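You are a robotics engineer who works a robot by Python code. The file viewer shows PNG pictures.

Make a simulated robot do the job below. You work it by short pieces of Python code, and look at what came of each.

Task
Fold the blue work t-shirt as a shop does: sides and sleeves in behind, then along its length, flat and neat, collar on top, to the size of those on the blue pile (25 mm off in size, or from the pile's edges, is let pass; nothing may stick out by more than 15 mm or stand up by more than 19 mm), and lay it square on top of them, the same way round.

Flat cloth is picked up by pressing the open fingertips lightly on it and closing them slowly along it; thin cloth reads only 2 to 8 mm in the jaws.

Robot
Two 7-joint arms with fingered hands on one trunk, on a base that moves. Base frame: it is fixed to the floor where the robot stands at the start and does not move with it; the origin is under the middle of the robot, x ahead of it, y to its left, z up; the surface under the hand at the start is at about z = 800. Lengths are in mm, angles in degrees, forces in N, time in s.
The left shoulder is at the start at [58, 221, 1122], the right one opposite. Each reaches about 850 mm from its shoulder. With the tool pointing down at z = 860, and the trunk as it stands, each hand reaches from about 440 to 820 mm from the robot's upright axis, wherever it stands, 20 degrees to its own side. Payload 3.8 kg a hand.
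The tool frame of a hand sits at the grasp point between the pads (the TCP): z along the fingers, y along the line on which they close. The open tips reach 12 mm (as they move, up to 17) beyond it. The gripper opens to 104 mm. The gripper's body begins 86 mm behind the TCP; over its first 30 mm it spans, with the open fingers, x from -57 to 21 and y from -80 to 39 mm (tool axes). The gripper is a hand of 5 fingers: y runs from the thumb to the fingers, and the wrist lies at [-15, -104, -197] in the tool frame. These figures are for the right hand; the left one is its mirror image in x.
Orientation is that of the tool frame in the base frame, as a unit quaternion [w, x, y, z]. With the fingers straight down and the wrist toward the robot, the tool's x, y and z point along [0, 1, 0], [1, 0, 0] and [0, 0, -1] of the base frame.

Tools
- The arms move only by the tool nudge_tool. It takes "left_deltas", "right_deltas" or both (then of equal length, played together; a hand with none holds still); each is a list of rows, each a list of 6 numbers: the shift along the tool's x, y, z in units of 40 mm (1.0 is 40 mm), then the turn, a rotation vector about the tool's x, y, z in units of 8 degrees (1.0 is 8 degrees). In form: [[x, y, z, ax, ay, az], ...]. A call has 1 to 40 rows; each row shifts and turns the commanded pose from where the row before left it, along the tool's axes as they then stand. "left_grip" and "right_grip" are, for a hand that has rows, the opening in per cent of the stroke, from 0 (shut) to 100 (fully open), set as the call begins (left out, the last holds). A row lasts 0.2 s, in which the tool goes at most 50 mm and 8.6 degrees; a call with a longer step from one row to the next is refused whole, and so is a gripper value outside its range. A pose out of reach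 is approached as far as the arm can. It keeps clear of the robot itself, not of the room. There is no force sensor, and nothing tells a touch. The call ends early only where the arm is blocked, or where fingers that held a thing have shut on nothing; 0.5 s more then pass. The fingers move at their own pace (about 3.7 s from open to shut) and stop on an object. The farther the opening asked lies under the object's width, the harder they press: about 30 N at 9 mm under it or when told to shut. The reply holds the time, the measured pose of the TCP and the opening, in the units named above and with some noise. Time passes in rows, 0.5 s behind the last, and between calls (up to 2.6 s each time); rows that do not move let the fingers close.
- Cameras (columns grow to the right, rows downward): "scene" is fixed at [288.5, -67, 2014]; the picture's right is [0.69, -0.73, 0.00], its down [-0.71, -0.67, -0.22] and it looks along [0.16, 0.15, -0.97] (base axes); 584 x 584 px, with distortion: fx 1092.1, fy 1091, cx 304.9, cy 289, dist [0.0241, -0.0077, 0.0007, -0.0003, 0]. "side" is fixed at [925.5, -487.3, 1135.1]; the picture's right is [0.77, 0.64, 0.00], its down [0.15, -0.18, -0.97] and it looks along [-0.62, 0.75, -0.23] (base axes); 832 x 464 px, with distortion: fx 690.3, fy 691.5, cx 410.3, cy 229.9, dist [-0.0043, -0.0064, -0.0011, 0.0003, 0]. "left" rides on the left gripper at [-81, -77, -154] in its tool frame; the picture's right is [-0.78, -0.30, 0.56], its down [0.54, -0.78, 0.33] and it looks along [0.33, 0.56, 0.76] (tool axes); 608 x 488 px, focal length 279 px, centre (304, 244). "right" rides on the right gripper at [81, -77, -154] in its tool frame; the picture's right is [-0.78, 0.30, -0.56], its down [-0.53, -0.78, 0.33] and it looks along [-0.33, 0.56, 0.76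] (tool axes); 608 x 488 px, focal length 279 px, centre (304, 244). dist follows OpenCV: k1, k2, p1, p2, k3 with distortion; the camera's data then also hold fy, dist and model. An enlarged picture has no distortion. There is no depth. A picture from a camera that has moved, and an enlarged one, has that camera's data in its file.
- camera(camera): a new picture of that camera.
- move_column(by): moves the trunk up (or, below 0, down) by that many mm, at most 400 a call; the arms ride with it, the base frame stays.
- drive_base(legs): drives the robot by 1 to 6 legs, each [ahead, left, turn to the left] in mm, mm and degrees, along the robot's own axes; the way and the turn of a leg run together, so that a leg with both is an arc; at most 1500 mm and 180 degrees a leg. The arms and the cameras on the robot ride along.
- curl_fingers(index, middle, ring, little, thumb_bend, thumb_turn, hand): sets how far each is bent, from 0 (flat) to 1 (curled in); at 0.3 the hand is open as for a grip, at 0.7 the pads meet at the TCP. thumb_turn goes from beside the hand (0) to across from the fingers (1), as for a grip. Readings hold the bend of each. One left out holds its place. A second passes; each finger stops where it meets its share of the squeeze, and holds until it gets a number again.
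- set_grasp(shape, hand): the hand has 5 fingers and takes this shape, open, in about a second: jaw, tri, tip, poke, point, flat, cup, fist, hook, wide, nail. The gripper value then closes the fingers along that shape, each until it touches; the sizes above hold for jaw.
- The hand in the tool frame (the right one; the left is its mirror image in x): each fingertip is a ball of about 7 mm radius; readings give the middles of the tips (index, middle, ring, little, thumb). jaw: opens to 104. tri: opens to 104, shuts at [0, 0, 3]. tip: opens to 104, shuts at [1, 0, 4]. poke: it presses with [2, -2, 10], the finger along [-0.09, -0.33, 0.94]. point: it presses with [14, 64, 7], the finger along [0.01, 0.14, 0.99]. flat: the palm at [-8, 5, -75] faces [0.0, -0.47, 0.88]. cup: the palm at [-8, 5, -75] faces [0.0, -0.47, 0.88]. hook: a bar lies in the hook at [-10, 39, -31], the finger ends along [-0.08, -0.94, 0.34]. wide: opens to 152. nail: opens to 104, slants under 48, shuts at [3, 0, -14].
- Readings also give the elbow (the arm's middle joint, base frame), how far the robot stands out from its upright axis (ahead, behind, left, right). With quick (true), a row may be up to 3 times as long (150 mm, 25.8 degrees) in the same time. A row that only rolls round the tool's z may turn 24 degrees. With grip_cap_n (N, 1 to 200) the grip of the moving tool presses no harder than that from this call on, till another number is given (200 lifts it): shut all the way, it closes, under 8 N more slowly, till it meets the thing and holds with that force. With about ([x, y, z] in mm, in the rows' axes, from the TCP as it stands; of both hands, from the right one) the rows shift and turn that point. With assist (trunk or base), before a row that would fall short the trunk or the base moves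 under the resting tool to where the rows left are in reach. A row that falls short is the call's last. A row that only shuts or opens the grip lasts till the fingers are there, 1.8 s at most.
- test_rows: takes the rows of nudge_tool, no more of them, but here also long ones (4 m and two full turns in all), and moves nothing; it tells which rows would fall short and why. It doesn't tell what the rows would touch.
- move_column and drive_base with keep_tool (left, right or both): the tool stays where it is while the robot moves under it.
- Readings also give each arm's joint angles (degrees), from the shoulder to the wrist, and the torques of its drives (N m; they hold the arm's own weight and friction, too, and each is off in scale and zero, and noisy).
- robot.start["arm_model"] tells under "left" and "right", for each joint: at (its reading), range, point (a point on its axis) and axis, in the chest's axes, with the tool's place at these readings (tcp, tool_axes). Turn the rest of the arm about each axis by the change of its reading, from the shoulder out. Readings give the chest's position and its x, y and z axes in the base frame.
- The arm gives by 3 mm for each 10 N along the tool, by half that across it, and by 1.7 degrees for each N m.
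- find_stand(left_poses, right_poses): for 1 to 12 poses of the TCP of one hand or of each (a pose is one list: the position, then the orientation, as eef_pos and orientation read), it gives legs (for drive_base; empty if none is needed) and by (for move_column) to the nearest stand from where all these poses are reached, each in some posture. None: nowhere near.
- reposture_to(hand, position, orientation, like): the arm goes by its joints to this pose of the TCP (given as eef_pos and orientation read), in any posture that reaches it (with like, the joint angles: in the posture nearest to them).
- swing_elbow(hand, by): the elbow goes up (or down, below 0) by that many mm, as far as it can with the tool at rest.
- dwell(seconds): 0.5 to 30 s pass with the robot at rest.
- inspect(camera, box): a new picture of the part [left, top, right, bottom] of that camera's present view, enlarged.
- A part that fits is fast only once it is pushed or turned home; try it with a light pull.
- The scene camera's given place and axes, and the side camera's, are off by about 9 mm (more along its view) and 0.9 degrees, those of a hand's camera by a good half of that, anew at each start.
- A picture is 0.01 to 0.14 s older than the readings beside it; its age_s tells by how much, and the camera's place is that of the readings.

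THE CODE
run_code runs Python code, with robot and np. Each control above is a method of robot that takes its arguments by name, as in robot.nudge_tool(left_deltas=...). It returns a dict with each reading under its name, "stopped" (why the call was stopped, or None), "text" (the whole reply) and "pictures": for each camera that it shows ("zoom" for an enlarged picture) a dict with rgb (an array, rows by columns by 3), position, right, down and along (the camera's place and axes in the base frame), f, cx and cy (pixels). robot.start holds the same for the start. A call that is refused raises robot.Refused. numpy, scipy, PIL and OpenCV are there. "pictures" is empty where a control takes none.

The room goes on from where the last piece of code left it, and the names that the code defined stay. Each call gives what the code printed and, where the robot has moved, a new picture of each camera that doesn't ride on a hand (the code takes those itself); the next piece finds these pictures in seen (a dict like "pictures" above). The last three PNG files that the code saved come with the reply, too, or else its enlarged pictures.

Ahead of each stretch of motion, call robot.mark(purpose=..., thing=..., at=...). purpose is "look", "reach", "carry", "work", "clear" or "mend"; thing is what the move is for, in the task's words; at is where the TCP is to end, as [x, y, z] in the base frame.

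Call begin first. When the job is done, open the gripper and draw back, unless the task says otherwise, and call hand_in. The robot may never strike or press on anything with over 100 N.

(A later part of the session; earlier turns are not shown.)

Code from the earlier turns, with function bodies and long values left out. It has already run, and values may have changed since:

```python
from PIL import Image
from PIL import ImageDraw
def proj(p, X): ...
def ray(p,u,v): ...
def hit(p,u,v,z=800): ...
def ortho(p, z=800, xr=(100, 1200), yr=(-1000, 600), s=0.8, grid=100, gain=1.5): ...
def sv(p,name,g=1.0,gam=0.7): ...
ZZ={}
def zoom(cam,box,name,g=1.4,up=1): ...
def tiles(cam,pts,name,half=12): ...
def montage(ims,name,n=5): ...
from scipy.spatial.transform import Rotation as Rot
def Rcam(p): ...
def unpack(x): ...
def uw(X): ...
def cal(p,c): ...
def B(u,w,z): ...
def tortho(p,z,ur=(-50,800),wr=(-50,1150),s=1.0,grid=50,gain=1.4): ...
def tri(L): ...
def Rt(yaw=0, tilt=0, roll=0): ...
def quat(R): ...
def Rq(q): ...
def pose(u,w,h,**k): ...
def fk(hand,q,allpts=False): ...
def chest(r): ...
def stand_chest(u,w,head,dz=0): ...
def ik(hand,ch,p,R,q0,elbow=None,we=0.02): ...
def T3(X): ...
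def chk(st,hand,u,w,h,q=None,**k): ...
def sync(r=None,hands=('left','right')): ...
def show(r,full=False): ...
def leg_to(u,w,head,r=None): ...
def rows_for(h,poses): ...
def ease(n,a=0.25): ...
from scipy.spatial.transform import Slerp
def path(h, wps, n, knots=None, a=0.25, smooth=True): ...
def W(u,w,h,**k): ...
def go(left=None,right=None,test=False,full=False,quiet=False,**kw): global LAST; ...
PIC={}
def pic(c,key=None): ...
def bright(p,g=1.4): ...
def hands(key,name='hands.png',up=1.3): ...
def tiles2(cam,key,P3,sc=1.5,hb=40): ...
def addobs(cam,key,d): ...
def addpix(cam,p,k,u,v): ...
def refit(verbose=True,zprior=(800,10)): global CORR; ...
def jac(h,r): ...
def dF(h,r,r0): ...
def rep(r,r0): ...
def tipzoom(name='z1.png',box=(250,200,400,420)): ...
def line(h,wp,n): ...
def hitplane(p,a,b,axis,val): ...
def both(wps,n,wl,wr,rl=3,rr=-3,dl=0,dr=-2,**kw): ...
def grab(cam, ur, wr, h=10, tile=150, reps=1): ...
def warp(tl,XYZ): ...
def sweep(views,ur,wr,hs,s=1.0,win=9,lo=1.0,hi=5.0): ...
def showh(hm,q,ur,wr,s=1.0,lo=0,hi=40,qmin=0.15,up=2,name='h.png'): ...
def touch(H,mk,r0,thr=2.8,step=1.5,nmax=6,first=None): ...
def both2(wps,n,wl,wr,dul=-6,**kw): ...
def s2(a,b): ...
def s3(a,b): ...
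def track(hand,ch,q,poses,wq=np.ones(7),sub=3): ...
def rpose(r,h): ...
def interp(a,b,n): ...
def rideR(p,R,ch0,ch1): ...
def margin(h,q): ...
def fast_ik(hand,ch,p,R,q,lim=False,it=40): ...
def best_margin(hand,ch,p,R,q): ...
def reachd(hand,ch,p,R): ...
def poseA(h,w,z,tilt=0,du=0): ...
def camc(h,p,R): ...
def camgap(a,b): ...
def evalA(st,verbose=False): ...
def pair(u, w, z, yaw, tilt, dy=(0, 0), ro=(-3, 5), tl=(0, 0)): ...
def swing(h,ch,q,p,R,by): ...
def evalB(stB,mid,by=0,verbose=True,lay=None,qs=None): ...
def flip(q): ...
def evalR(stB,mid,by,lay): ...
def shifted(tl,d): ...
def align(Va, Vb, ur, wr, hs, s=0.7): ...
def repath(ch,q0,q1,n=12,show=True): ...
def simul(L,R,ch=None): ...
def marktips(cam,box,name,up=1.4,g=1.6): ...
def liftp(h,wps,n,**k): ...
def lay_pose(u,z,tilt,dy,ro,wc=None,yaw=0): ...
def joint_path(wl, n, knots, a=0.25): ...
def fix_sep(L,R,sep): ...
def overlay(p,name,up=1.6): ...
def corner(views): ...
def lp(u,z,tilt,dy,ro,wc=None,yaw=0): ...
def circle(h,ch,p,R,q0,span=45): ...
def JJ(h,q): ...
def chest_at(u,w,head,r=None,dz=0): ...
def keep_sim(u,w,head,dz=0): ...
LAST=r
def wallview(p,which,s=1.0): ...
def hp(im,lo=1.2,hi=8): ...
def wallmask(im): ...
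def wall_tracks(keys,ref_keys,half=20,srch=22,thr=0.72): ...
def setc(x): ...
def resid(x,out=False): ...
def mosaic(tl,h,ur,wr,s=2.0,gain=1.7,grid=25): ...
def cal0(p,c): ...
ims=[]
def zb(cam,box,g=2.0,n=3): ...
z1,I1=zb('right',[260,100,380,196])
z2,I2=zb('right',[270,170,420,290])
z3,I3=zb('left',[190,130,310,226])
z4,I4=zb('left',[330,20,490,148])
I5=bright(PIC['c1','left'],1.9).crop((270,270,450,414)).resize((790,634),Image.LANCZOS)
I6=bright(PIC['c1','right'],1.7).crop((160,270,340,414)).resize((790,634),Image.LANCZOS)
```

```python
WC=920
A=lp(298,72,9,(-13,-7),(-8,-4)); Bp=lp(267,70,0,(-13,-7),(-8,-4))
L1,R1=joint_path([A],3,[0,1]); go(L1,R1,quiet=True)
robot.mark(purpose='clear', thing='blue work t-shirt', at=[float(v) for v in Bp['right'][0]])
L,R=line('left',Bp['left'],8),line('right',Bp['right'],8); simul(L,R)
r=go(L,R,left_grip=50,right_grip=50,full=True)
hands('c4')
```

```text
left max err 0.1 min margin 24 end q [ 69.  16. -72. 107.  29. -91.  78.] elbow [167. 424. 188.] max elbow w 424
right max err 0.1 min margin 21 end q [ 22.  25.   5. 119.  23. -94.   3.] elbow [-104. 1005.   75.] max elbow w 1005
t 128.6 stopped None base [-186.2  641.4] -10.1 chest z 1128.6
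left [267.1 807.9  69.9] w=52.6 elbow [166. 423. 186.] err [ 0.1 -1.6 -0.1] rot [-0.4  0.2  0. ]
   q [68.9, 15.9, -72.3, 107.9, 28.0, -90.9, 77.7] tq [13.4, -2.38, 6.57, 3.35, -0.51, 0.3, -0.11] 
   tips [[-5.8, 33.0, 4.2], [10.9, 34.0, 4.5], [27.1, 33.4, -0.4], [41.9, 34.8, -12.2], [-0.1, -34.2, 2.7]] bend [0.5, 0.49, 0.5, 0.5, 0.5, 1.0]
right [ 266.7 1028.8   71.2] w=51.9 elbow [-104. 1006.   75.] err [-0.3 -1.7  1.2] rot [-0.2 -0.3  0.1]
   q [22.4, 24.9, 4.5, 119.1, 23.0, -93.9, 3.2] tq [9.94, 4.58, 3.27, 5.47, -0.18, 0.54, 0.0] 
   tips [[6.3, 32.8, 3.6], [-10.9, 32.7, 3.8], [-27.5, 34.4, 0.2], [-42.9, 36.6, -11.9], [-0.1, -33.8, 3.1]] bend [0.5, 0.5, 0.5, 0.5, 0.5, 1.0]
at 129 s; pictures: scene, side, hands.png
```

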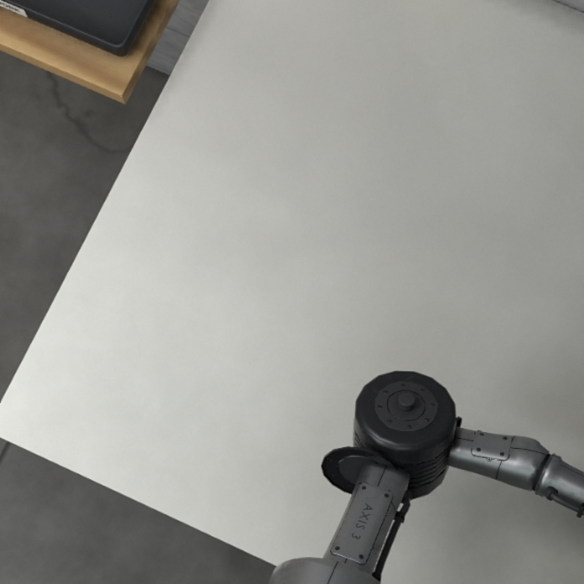

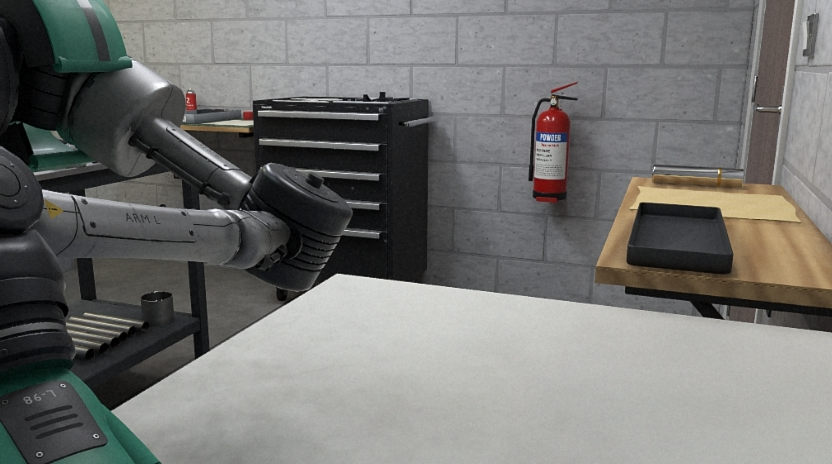

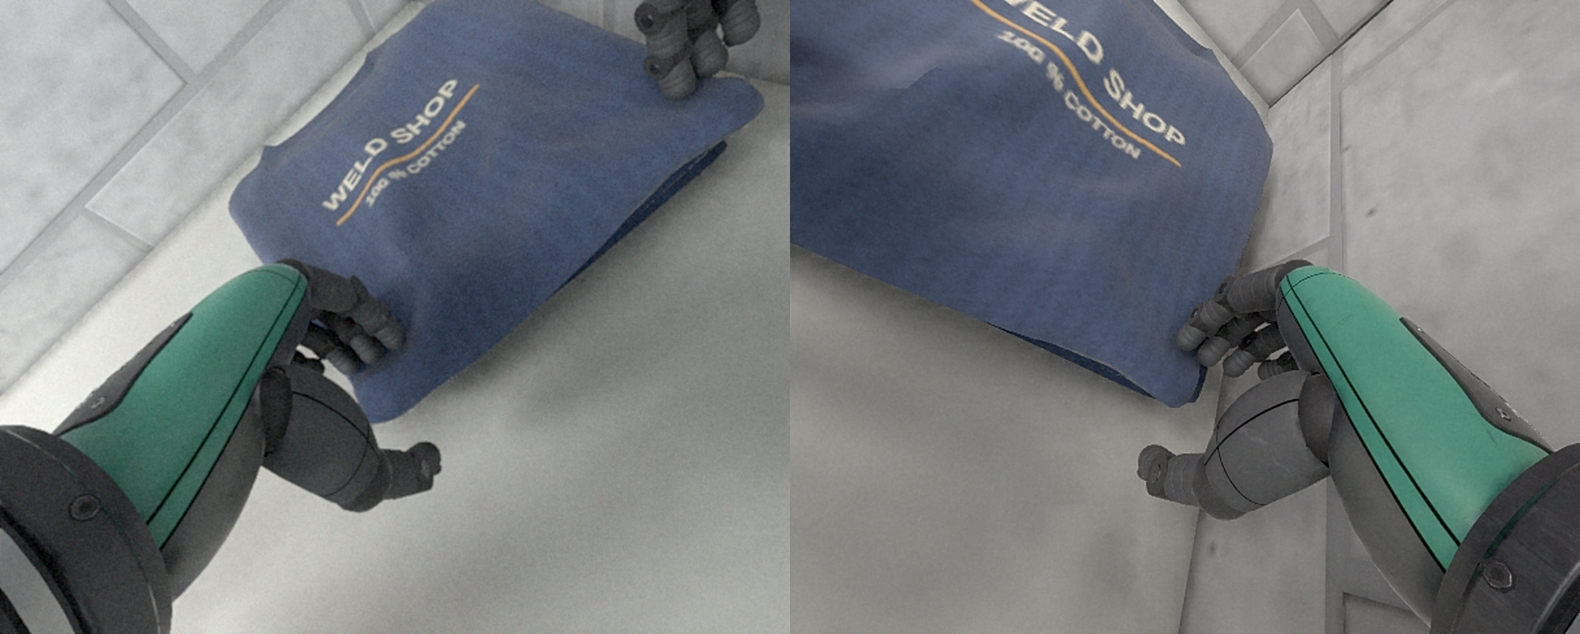

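```python
def reach(h,pose,st,q=None,dz=0):
    ch=chest_at(*st,dz=dz); q=np.array(q if q is not None else LAST[h+'_joint angles'],float)
    c,Rc=ch; pp,RR,_,_=fk(h,q,True); p0,R0=c+Rc@pp,Rc@RR; s=np.linspace(0,1,16)[1:]
    P_=list(zip(p0+(pose[0]-p0)*s[:,None],Slerp([0,1],Rot.from_matrix([R0,pose[1]]))(s).as_matrix()))
    o=track(h,ch,q,P_); return o[-1]
for st in [(-186,641,-10),(-186,680,-10),(-186,700,0),(-186,700,-5),(-186,720,-10)]:
    for tilt in (0,10,20):
        s=f'{st} tilt {tilt}'
        for h,w,y in (('left',803,-13),('right',1030,-7)):
            q,e,el,wr=reach(h,W(572,w,64,yaw=y,tilt=tilt,roll=0),st); s+=f' | {h} err {e:.0f} q4 {q[3]:.0f} q2 {q[1]:.0f} el {el.round()}'
        print(s)
```

```text
(-186, 641, -10) tilt 0 | left err 30 q4 24 q2 -10 el [170. 552. 270.] | right err 26 q4 14 q2 6 el [114. 941. 285.]
(-186, 641, -10) tilt 10 | left err 7 q4 16 q2 -14 el [161. 573. 278.] | right err 4 q4 12 q2 6 el [113. 942. 281.]
(-186, 641, -10) tilt 20 | left err 0 q4 35 q2 -4 el [174. 528. 248.] | right err 0 q4 39 q2 9 el [ 85. 952. 202.]
(-186, 680, -10) tilt 0 | left err 13 q4 12 q2 -12 el [168. 604. 293.] | right err 20 q4 12 q2 3 el [119. 963. 291.]
(-186, 680, -10) tilt 10 | left err 0 q4 32 q2 -2 el [181. 558. 261.] | right err 0 q4 23 q2 4 el [110. 970. 254.]
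(-186, 680, -10) tilt 20 | left err 0 q4 49 q2 6 el [184. 516. 236.] | right err 0 q4 45 q2 7 el [ 81. 978. 186.]
(-186, 700, 0) tilt 0 | left err 37 q4 16 q2 -17 el [139. 589. 290.] | right err 0 q4 36 q2 14 el [142. 986. 232.]
(-186, 700, 0) tilt 10 | left err 17 q4 19 q2 -17 el [138. 586. 273.] | right err 0 q4 54 q2 16 el [113. 994. 176.]
(-186, 700, 0) tilt 20 | left err 0 q4 24 q2 -14 el [138. 576. 259.] | right err 0 q4 65 q2 16 el [ 86. 996. 141.]
(-186, 700, -5) tilt 0 | left err 23 q4 21 q2 -12 el [158. 589. 276.] | right err 3 q4 16 q2 7 el [138. 977. 281.]
(-186, 700, -5) tilt 10 | left err 0 q4 15 q2 -14 el [154. 603. 280.] | right err 0 q4 44 q2 10 el [109. 991. 200.]
(-186, 700, -5) tilt 20 | left err 0 q4 43 q2 -0 el [166. 536. 241.] | right err 0 q4 57 q2 11 el [ 83. 994. 158.]
(-186, 720, -10) tilt 0 | left err 0 q4 11 q2 -9 el [175. 630. 296.] | right err 16 q4 20 q2 1 el [118. 991. 270.]
(-186, 720, -10) tilt 10 | left err 0 q4 46 q2 8 el [189. 546. 247.] | right err 0 q4 32 q2 2 el [106. 996. 232.]
(-186, 720, -10) tilt 20 | left err 0 q4 58 q2 14 el [185. 514. 229.] | right err 0 q4 49 q2 4 el [  79. 1003.  177.]
at 129 s; pictures: none, as the robot has not moved
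```

```python
def wristgap(h,pose,st):
    # distance from shoulder to wrist
    c,Rc=chest_at(*st); pp,RR,ps,ax=fk(h,np.array(LAST[h+'_joint angles']),True)
    sg=1 if h=='right' else -1
    return np.linalg.norm(pose[0]+pose[1]@np.array([-15*sg,-104,-197])-(c+Rc@ps[1]))
for h in ('left','right'):
    for q4 in (2,15,25,35,50):
        q=np.array(LAST[h+'_joint angles']); q[3]=q4; pp,RR,ps,ax=fk(h,q,True); sg=1 if h=='right' else -1
        print(h,q4,np.linalg.norm(pp+RR@np.array([-15*sg,-104,-197])-ps[1]).round())
for w0 in (641,680,700,720,735):
    for hd in (0,-4,-8,-12):
        print(w0,hd,[[round(wristgap(h,W(570,w,64,yaw=y,tilt=t,roll=0),(-186,w0,hd))) for h,w,y in (('left',800,-22),('right',1030,-7))] for t in (0,5,10)])
def P7(pose):
    q=Rot.from_matrix(pose[1]).as_quat(); return [float(v) for v in (*pose[0],q[3],q[0],q[1],q[2])]
r_=robot.find_stand(left_poses=[P7(W(570,800,64,yaw=-22,tilt=0))],right_poses=[P7(W(570,1030,64,yaw=-7,tilt=0))]); print(r_['text'])
```

```text
left 2 621.0
left 15 622.0
left 25 618.0
left 35 609.0
left 50 587.0
right 2 621.0
right 15 623.0
right 25 618.0
right 35 610.0
right 50 588.0
641 0 [[695, 621], [679, 606], [665, 592]]
641 -4 [[679, 635], [664, 619], [650, 605]]
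641 -8 [[664, 649], [648, 634], [634, 620]]
641 -12 [[648, 664], [632, 648], [618, 634]]
680 0 [[677, 611], [662, 596], [647, 582]]
680 -4 [[662, 626], [646, 610], [632, 596]]
680 -8 [[646, 640], [630, 625], [616, 611]]
680 -12 [[630, 655], [614, 640], [600, 626]]
700 0 [[669, 607], [653, 592], [639, 578]]
700 -4 [[653, 622], [638, 606], [623, 592]]
700 -8 [[637, 637], [622, 621], [607, 607]]
700 -12 [[621, 652], [606, 636], [592, 622]]
720 0 [[661, 604], [646, 588], [631, 574]]
720 -4 [[645, 618], [630, 603], [615, 589]]
720 -8 [[629, 634], [614, 618], [600, 604]]
720 -12 [[613, 649], [598, 633], [584, 619]]
735 0 [[656, 602], [640, 586], [626, 572]]
735 -4 [[640, 616], [624, 601], [610, 587]]
735 -8 [[624, 632], [608, 616], [594, 602]]
735 -12 [[608, 647], [592, 631], [578, 617]]
legs: [[75.0, -75.0, 0.0]]
by: -100.0
at 129 s; pictures: scene, side
```

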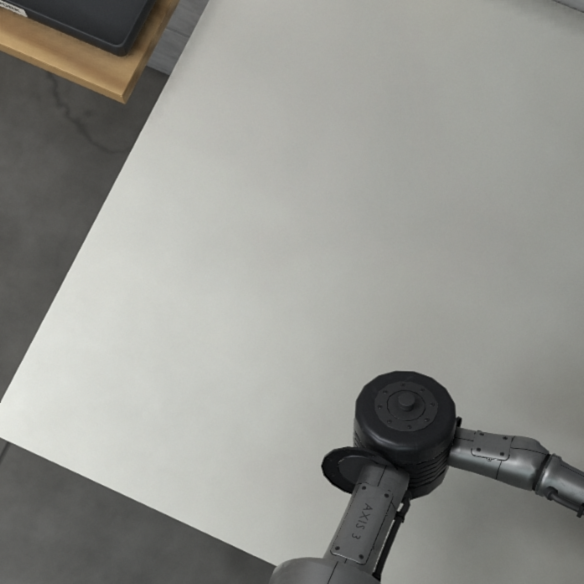

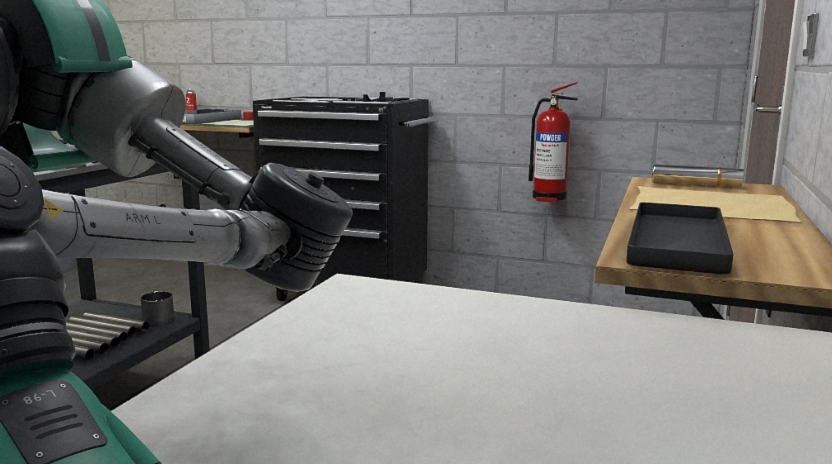

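```python
PL=W(400,722,205,yaw=-25,tilt=3,roll=5); PR=W(400,1010,205,yaw=8,tilt=3,roll=-10)
robot.mark(purpose='look', thing='blue work t-shirt', at=[float(v) for v in PR[0]])
L=path('left',[W(272,806,115,yaw=-14,tilt=0,roll=-6),PL],12,knots=[0,0.28,1]); R=path('right',[W(272,1028,115,yaw=-6,tilt=0,roll=-4),PR],12,knots=[0,0.28,1])
print(min(camgap(a,b) for a,b in zip(L,R))); o=simul(L,R)
r=go(L,R,full=True)
hands('c5')
ur,wr=(230,690),(720,1120)
V5={c:grab(c,ur,wr,h=55,tile=130) for c in ('left','right')}
montage([mosaic(V5[c],55,ur,wr,s=1.95) for c in ('left','right')],'o.png',2)
```

```text
76.12223701783
left max err 0.2 min margin 18 end q [ 85.  23. -61.  95.  45. -89.  43.] elbow [194. 389. 271.] max elbow w 433
right max err 0.3 min margin 13 end q [ 60.  22. -10.  91.  27. -96.  -9.] elbow [  40. 1010.  175.] max elbow w 1023
t 131.6 stopped None base [-186.2  641.4] -10.1 chest z 1128.8
left [400.  720.1 204.9] w=52.2 elbow [194. 386. 271.] err [ 0.  -1.9 -0.1] rot [-0.2 -0.   0.2]
   q [85.3, 23.8, -61.1, 95.8, 45.2, -88.9, 42.5] tq [15.98, -0.47, 7.45, 2.13, -0.72, 0.6, -0.02] 
   tips [[-5.8, 33.0, 4.2], [10.9, 33.1, 4.6], [27.1, 33.4, -0.4], [41.9, 34.8, -12.2], [-0.1, -34.2, 2.7]] bend [0.5, 0.5, 0.5, 0.5, 0.5, 1.0]
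right [ 399.8 1007.2  207. ] w=51.8 elbow [  40. 1010.  176.] err [-0.2 -2.8  2. ] rot [0.1 0.  0.1]
   q [60.5, 22.0, -10.7, 91.1, 27.1, -96.2, -8.7] tq [14.98, 2.22, 3.81, 5.54, -0.22, 0.7, 0.03] 
   tips [[6.3, 32.8, 3.6], [-10.9, 32.7, 3.8], [-27.5, 34.4, 0.2], [-42.9, 36.6, -11.9], [-0.1, -33.8, 3.1]] bend [0.5, 0.5, 0.5, 0.5, 0.5, 1.0]
at 132 s; pictures: scene, side, hands.png, o.png
```

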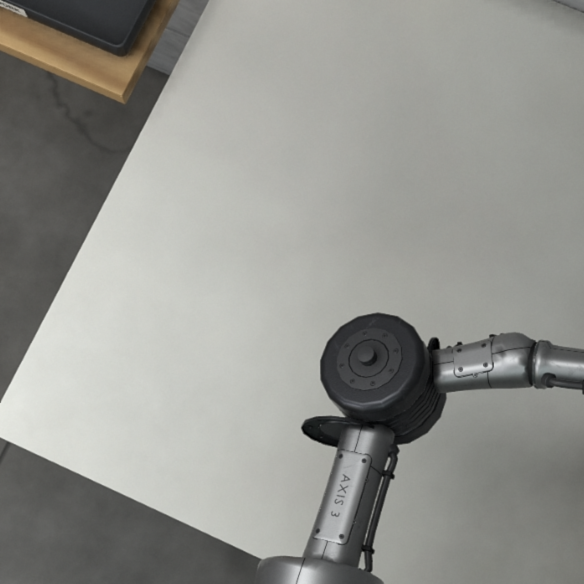

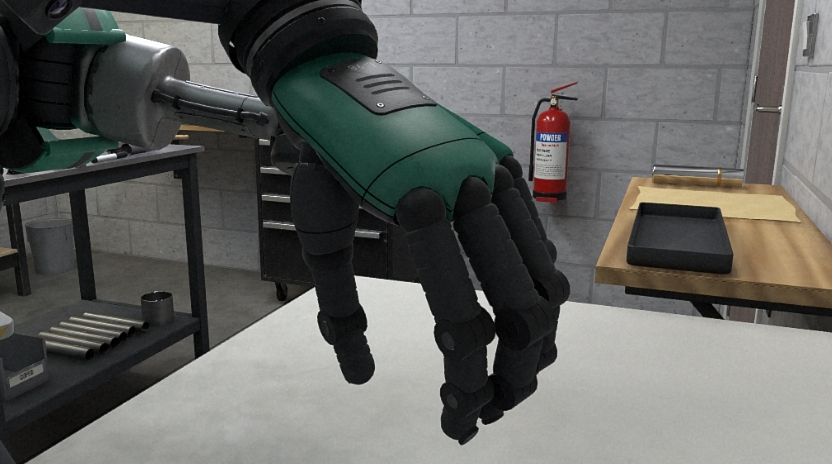

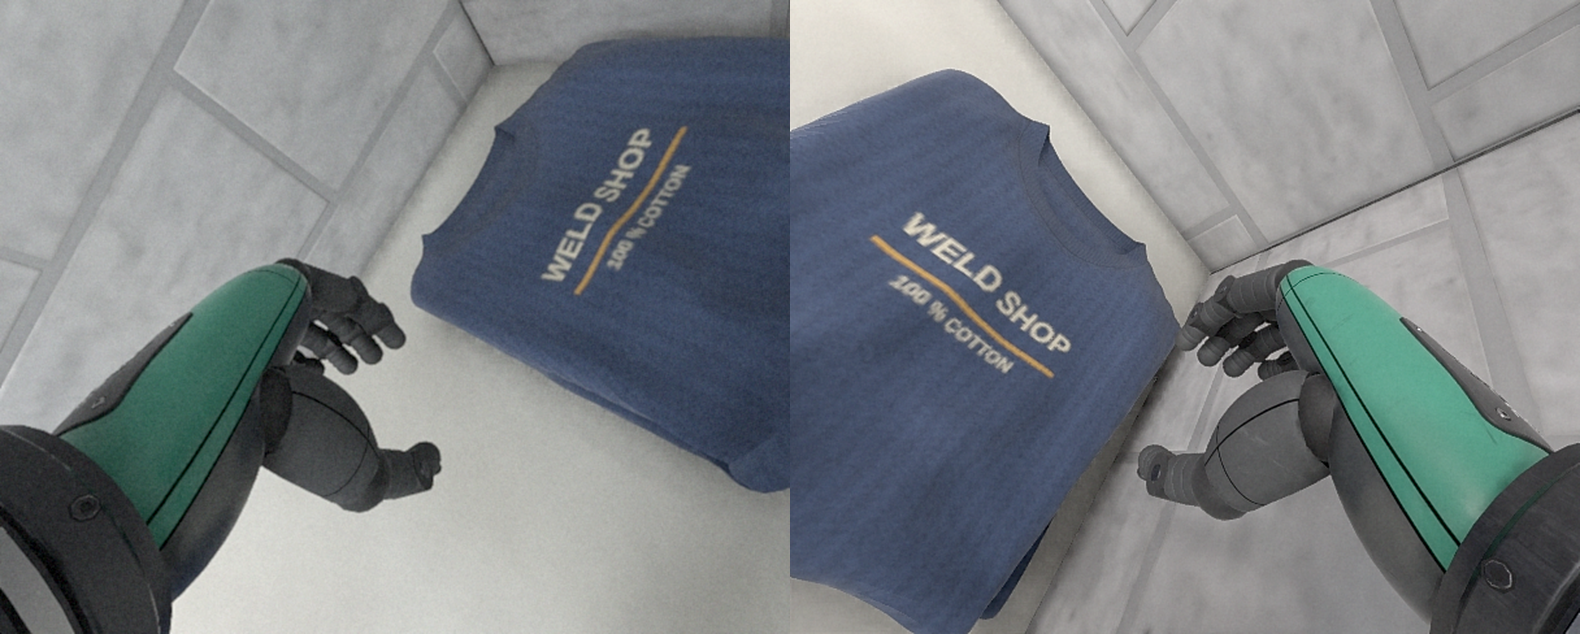

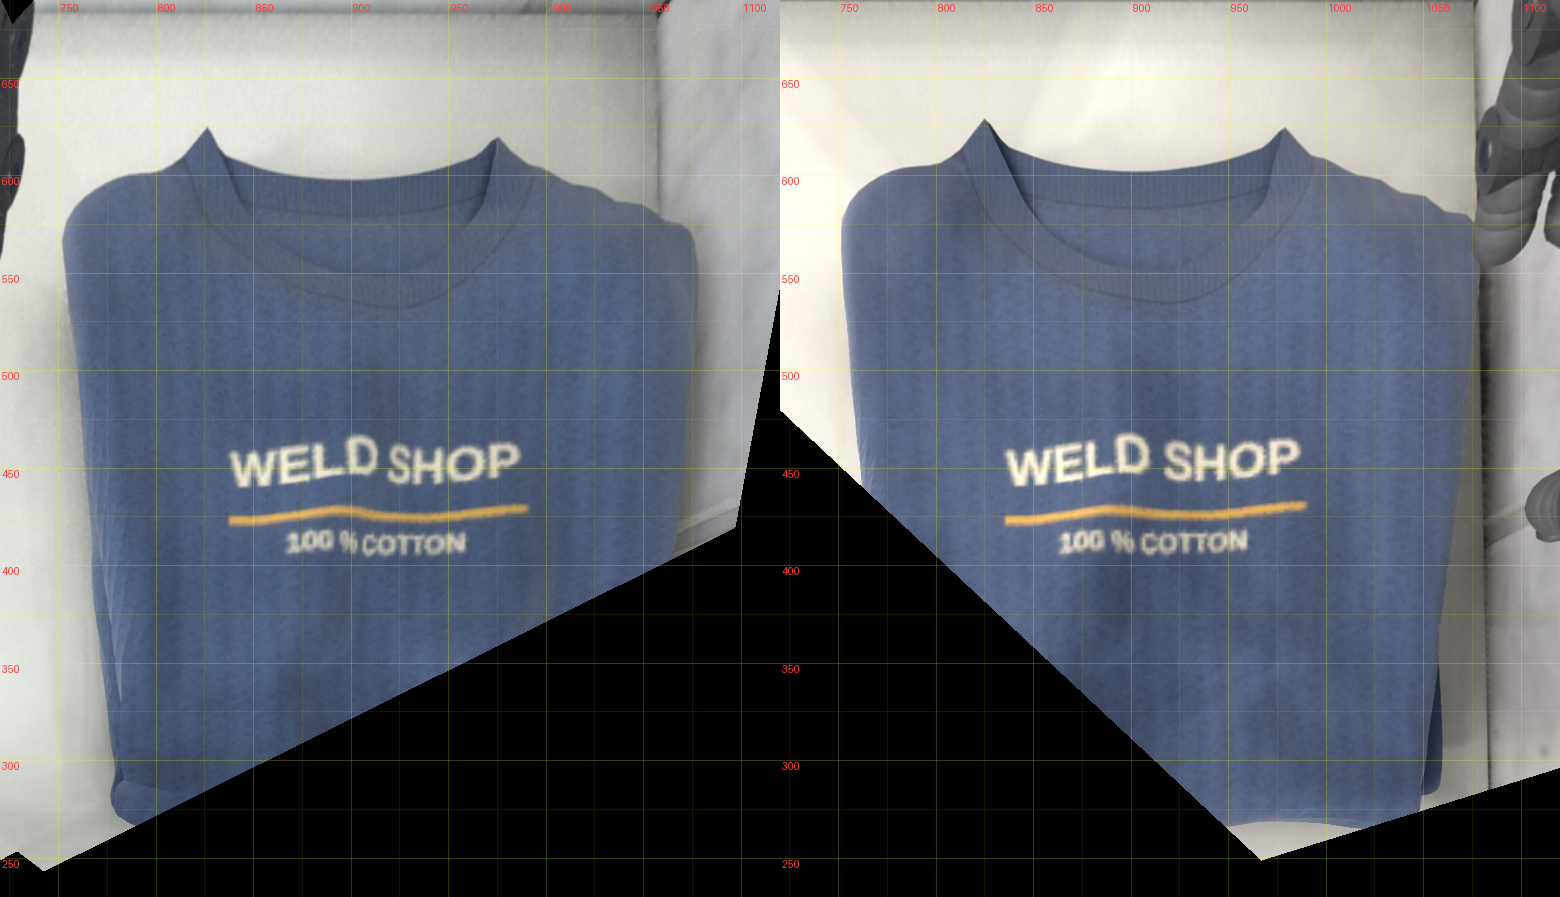

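```python
z1,I1=zb('left',[300,170,450,290],g=2.2); z2,I2=zb('left',[400,250,608,417],g=2.4)
montage([I1,I2],'z.png',2)
ur,wr=(250,650),(735,1105); hs=np.arange(30,96,1.5)
Vb2=align(V5['left'],V5['right'],(400,640),(760,1080),hs)
hm,q,_=sweep([V5['left'],Vb2],ur,wr,hs,win=7); showh(hm,q,ur,wr,lo=35,hi=85,up=3,qmin=0.25)
print(T3(V5['left'][0]['position']),T3(V5['right'][0]['position']))
```

```text
offset -2.0 [0.45, 0.51, 0.58, 0.62, 0.58, 0.51, 0.45, 0.41, 0.38, 0.36, 0.35]
[286.2 771.4 351.6] [305.4 911.7 347. ]
at 132 s; pictures: z.png, h.png
```

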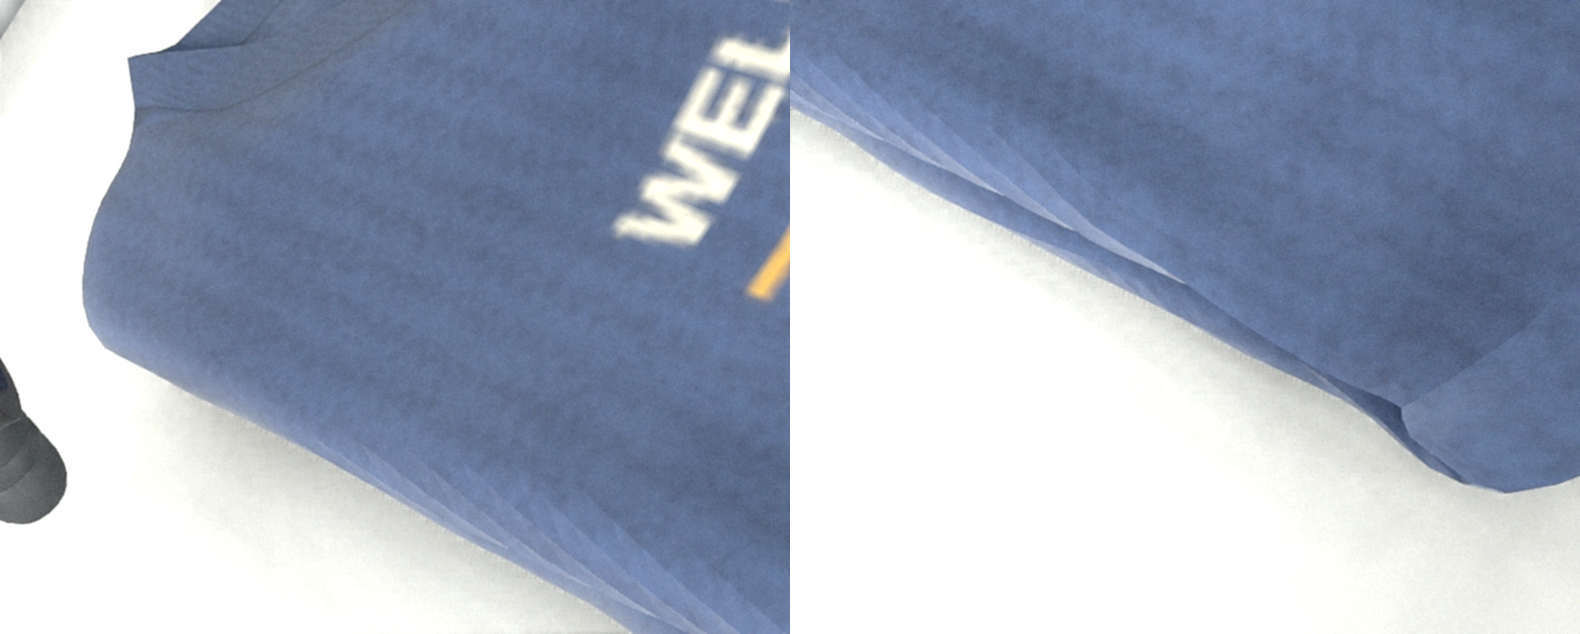

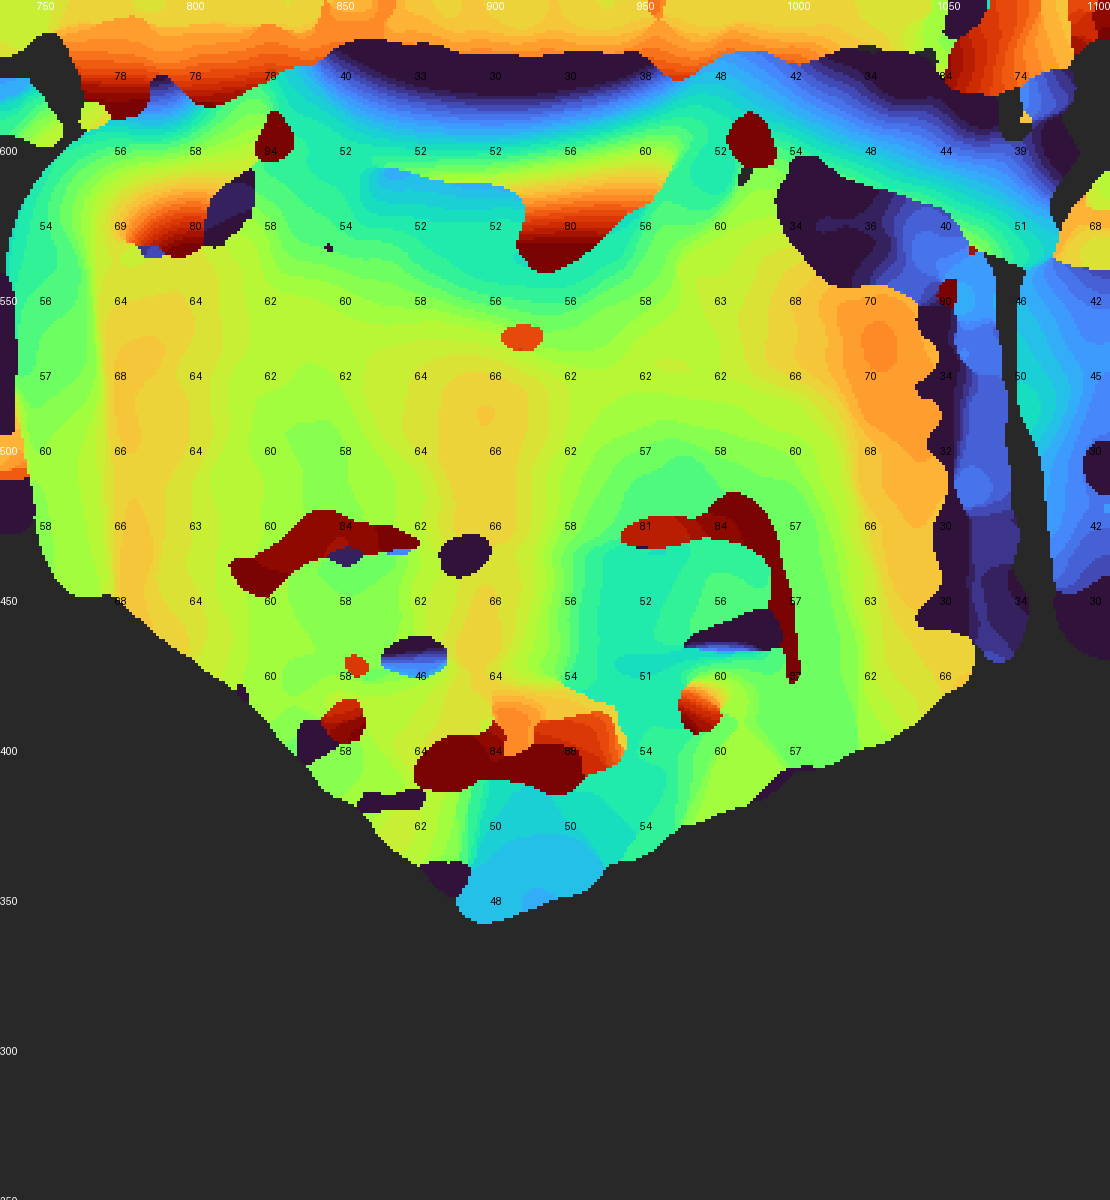

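```python
ST=(-186.2,641.4,-10.1)
for h,(u,w),ys,sg in (('left',(580,815),(-50,-60,-70,-80,-90),1),('right',(577,1018),(15,25,35,45,55),-1)):
    for ro in (30,35,40,45):
        print(h,'roll',ro,[(y,round(wristgap(h,W(u,w,56,yaw=y,tilt=3,roll=sg*ro),ST))) for y in ys])
for h,P_ in (('left',W(580,815,56,yaw=-70,tilt=3,roll=42)),('right',W(577,1018,56,yaw=42,tilt=3,roll=-42))):
    q,e,el,wr_=reach(h,P_,ST); print(h,e,q.round(),el.round(),wr_.round(),'cam',T3(camc(h,*P_)))
    for nm,t in zip(('idx','mid','ring','lit','th'),LAST[h+'_fingertips']): print('   ',nm,T3(P_[0]+P_[1]@np.array(t)))
```

```text
left roll 30 [(-50, 646), (-60, 640), (-70, 639), (-80, 643), (-90, 652)]
left roll 35 [(-50, 644), (-60, 635), (-70, 631), (-80, 633), (-90, 640)]
left roll 40 [(-50, 642), (-60, 630), (-70, 624), (-80, 624), (-90, 629)]
left roll 45 [(-50, 642), (-60, 627), (-70, 618), (-80, 616), (-90, 620)]
right roll 30 [(15, 629), (25, 626), (35, 628), (45, 635), (55, 647)]
right roll 35 [(15, 624), (25, 619), (35, 618), (45, 624), (55, 634)]
right roll 40 [(15, 621), (25, 613), (35, 610), (45, 613), (55, 623)]
right roll 45 [(15, 619), (25, 608), (35, 603), (45, 604), (55, 612)]
left 0.19836542469003432 [ 85. -11. -77.  20.  51. -28. -30.] [164. 561. 262.] [428. 750. 207.] cam [386.  791.7 116.5]
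    idx [590.  846.8  50.7]
    mid [601.7 842.   61.6]
    ring [609.8 838.6  76.2]
    lit [612.8 838.   94.9]
    th [570.  782.4  52.1]
right 0.1873987954825322 [ 71.  12. -25.  36.  37. -39. -65.] [ 86. 960. 211.] [ 412. 1003.  207.] cam [394.7 947.5 116.5]
    idx [600.1 994.2  50.8]
    mid [ 608.2 1004.2   62.2]
    ring [ 615.6 1010.9   76. ]
    lit [ 618.7 1012.6   95.4]
    th [ 553.4 1042.1   52. ]
at 132 s; pictures: none, as the robot has not moved
```

```python
G1={'left':dict(u=579,w=822,yaw=-73,tilt=8,roll=43),'right':dict(u=576,w=1015,yaw=38,tilt=4,roll=-42)}
def mk1(h,z,du=0,dw=0):
    g=G1[h]; return W(g['u']+du,g['w']+dw,z,yaw=g['yaw'],tilt=g['tilt'],roll=g['roll'])
for h in G1: print(h,wristgap(h,mk1(h,54),ST))
robot.mark(purpose='mend', thing='blue work t-shirt', at=[float(v) for v in mk1('right',56)[0]])
L=path('left',[W(540,800,130,yaw=-62,tilt=7,roll=35),mk1('left',82)],14,knots=[0,0.7,1]); R=path('right',[W(540,1013,130,yaw=32,tilt=4,roll=-35),mk1('right',82)],14,knots=[0,0.7,1])
print('camgap',min(camgap(a,b) for a,b in zip(L,R))); o=simul(L,R); t_=go(L,R,test=True)
```

```text
left 615.3236815442598
right 604.6885172392616
camgap 117.42253526306474
left max err 0.3 min margin 21 end q [ 85.  -2. -77.  35.  47. -27. -23.] elbow [180. 521. 258.] max elbow w 521
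right max err 0.1 min margin 20 end q [ 70.  13. -26.  43.  30. -42. -54.] elbow [ 83. 963. 208.] max elbow w 1010
every row is in reach
left fingertips at the last pose, as now bent (base frame): [[966.0, -339.0, 877.0], [976.0, -330.0, 888.0], [982.0, -324.0, 902.0], [983.0, -321.0, 921.0], [930.0, -282.0, 872.0]]
right fingertips at the last pose, as now bent (base frame): [[1025.0, -465.0, 874.0], [1035.0, -473.0, 886.0], [1043.0, -478.0, 900.0], [1046.0, -479.0, 919.0], [991.0, -524.0, 874.0]]
at 132 s; pictures: scene, side
```

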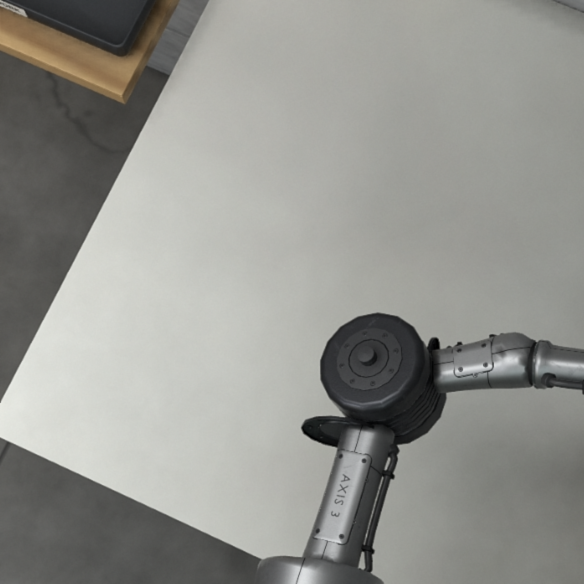

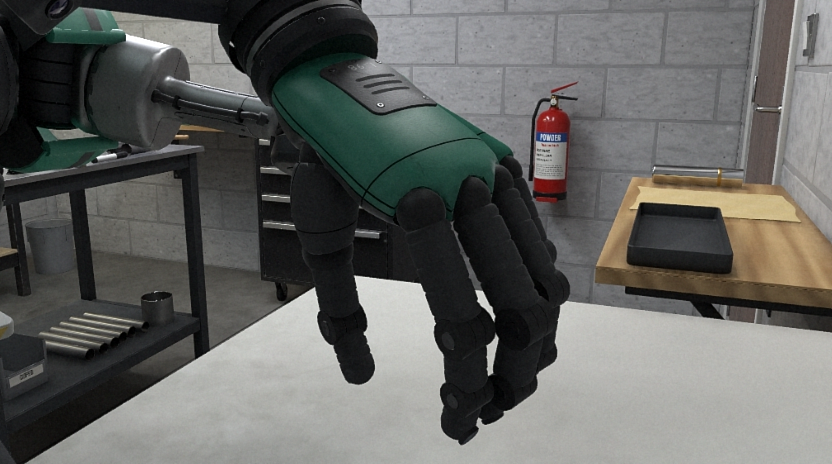

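```python
r=go(L,R,full=True); r0=r
t_=go(line('left',mk1('left',50),3),line('right',mk1('right',50),3),test=True)
hands('c6')
tipzoom(box=(250,190,440,400))
```

```text
t 135.1 stopped None base [-186.2  641.4] -10.1 chest z 1129.6
left [578.9 820.2  82.2] w=52.2 elbow [181. 517. 256.] err [-0.1 -1.8  0.2] rot [-0.3  0.1 -0. ]
   q [84.2, -1.6, -76.6, 36.3, 46.0, -27.6, -23.2] tq [18.99, -1.1, 4.82, 2.92, -0.28, 0.92, 0.03] 
   tips [[-5.8, 33.0, 4.2], [10.9, 33.1, 4.6], [27.1, 33.4, -0.4], [41.9, 34.8, -12.2], [-0.1, -34.2, 2.7]] bend [0.5, 0.5, 0.5, 0.5, 0.5, 1.0]
right [ 576.3 1013.4   82.8] w=51.8 elbow [ 84. 962. 209.] err [ 0.3 -1.6  0.8] rot [ 0.3 -0.  -0.1]
   q [70.4, 12.4, -26.2, 42.8, 29.0, -42.0, -53.3] tq [18.77, 0.2, 3.1, 6.68, 0.01, 0.89, -0.02] 
   tips [[6.3, 32.8, 3.6], [-10.9, 32.7, 3.8], [-27.5, 34.4, 0.2], [-42.9, 36.6, -11.9], [-0.1, -33.8, 3.1]] bend [0.5, 0.5, 0.5, 0.5, 0.5, 1.0]
every row is in reach
left fingertips at the last pose, as now bent (base frame): [[966.0, -339.0, 845.0], [976.0, -330.0, 856.0], [982.0, -324.0, 870.0], [983.0, -321.0, 889.0], [930.0, -282.0, 840.0]]
right fingertips at the last pose, as now bent (base frame): [[1025.0, -465.0, 842.0], [1035.0, -473.0, 854.0], [1043.0, -478.0, 868.0], [1046.0, -479.0, 887.0], [991.0, -524.0, 842.0]]
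at 135 s; pictures: scene, side, hands.png, z1.png
```

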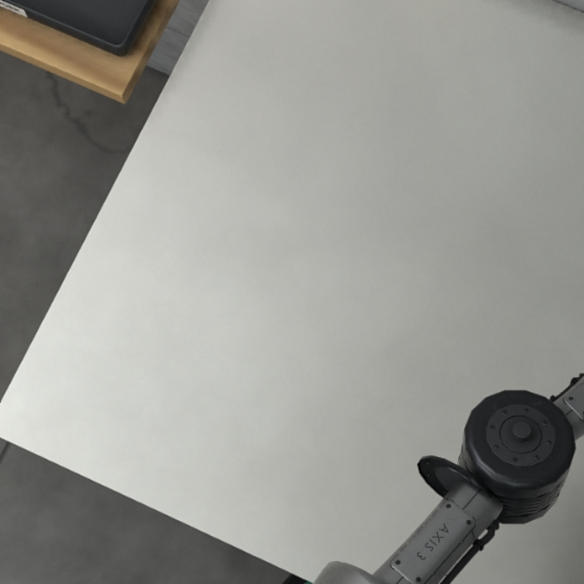

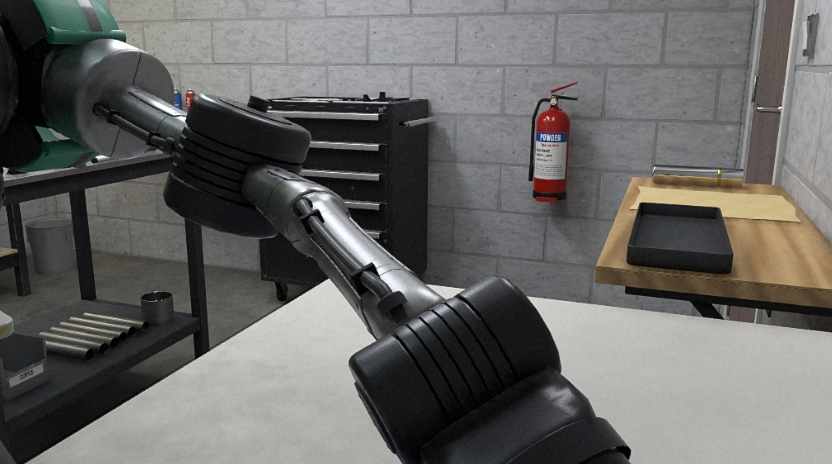

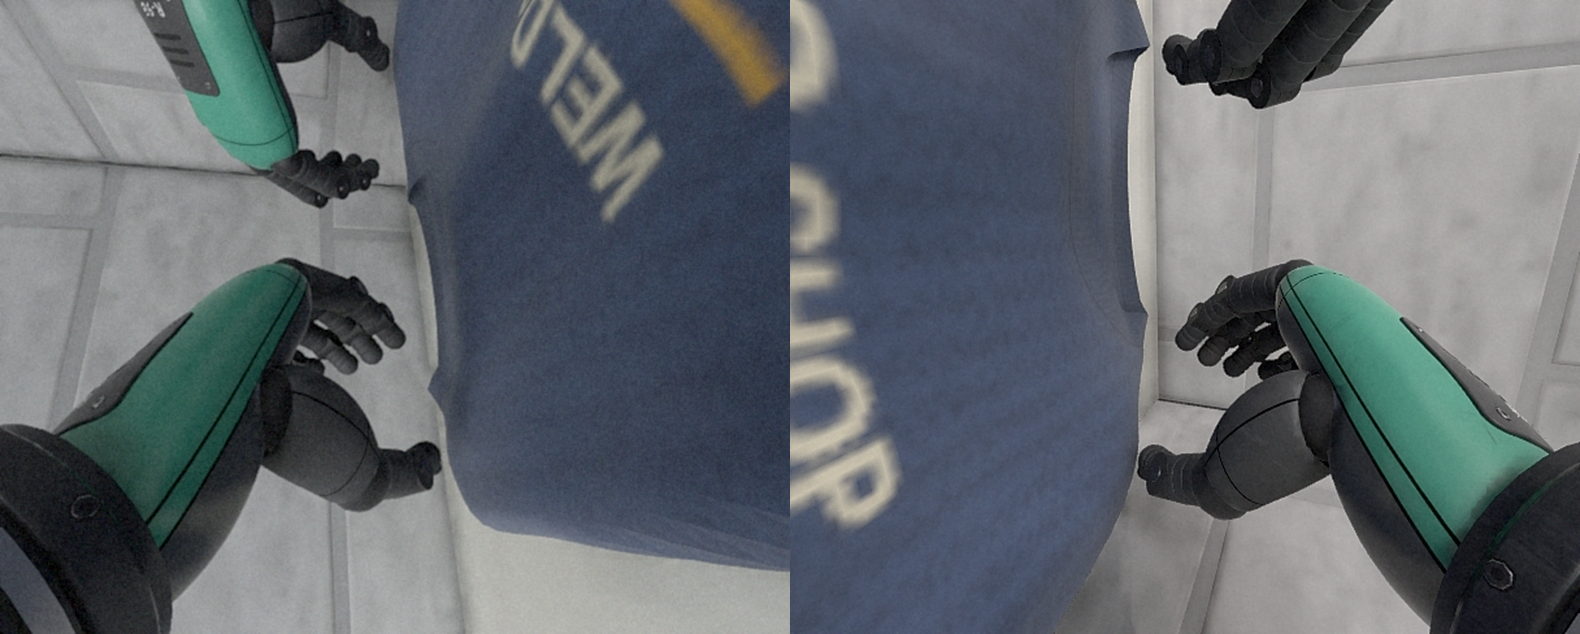

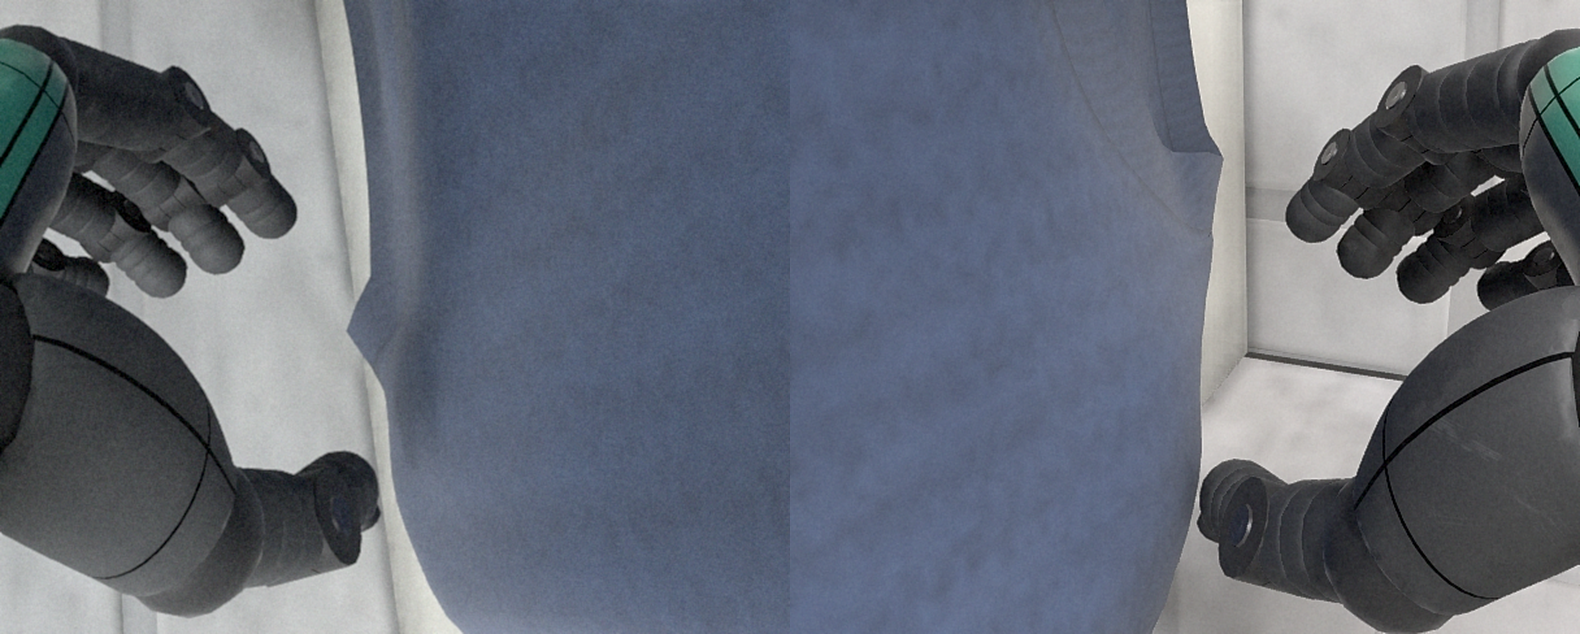

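```python
r0=go(line('left',mk1('left',67),3),line('right',mk1('right',67),3),quiet=True)
H={'left':61.,'right':61.}
r=touch(H,mk1,r0,thr=1.8,step=2.0,nmax=5,first=2)
print(H)
tipzoom(box=(250,190,440,400))
```

```text
0
  left  cmd h 61.0 pos [579.1 819.3  62.5] w 52.6 F [-2.1 -1.   2.6  1.2] tq [18.21, -1.29, 4.32, 1.64, -0.12, 0.77, 0.0] tipz [ 4.2  4.6 -0.4  4.5] tipy [ 33.   33.1  33.4 -33. ]
  right cmd h 61.0 pos [ 576.5 1012.6   62.7] w 51.8 F [-0.6  0.2  0.8  0.4] tq [18.15, 0.0, 2.74, 6.44, -0.02, 0.7, 0.09] tipz [3.6 3.8 0.2 3.1] tipy [ 32.8  32.7  34.4 -33.8]
1
  left  cmd h 59.0 pos [578.8 819.3  61.2] w 52.2 F [-4.  -2.7  5.2  1.9] tq [17.15, -1.41, 4.01, 1.47, 0.05, 0.76, 0.01] tipz [ 4.2  4.6 -0.4  3.5] tipy [ 33.   33.1  33.4 -33.7]
  right cmd h 59.0 pos [ 576.4 1012.8   60.5] w 51.9 F [0.8 0.3 0.8 1.3] tq [17.02, 0.25, 2.62, 6.4, -0.04, 0.49, 0.13] tipz [3.6 3.8 0.2 3.1] tipy [ 32.8  32.7  34.4 -33.8]
2
  left  cmd h 59.0 pos [578.4 819.4  61.1] w 52.4 F [-0.7 -0.3  3.1  2.7] tq [17.52, -1.03, 3.98, 1.7, -0.02, 0.53, 0.08] tipz [ 4.2  4.6 -0.4  3.5] tipy [ 33.   33.1  33.4 -33.7]
  right cmd h 57.0 pos [ 576.6 1013.2   59.9] w 51.9 F [-1.9 -0.3  3.3  2.1] tq [16.42, 0.48, 2.58, 5.45, -0.01, 0.48, 0.08] tipz [3.6 3.8 0.2 3.1] tipy [ 32.8  32.7  34.4 -33.8]
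{'left': 59.0, 'right': 57.0}
at 140 s; pictures: scene, side, z1.png
```

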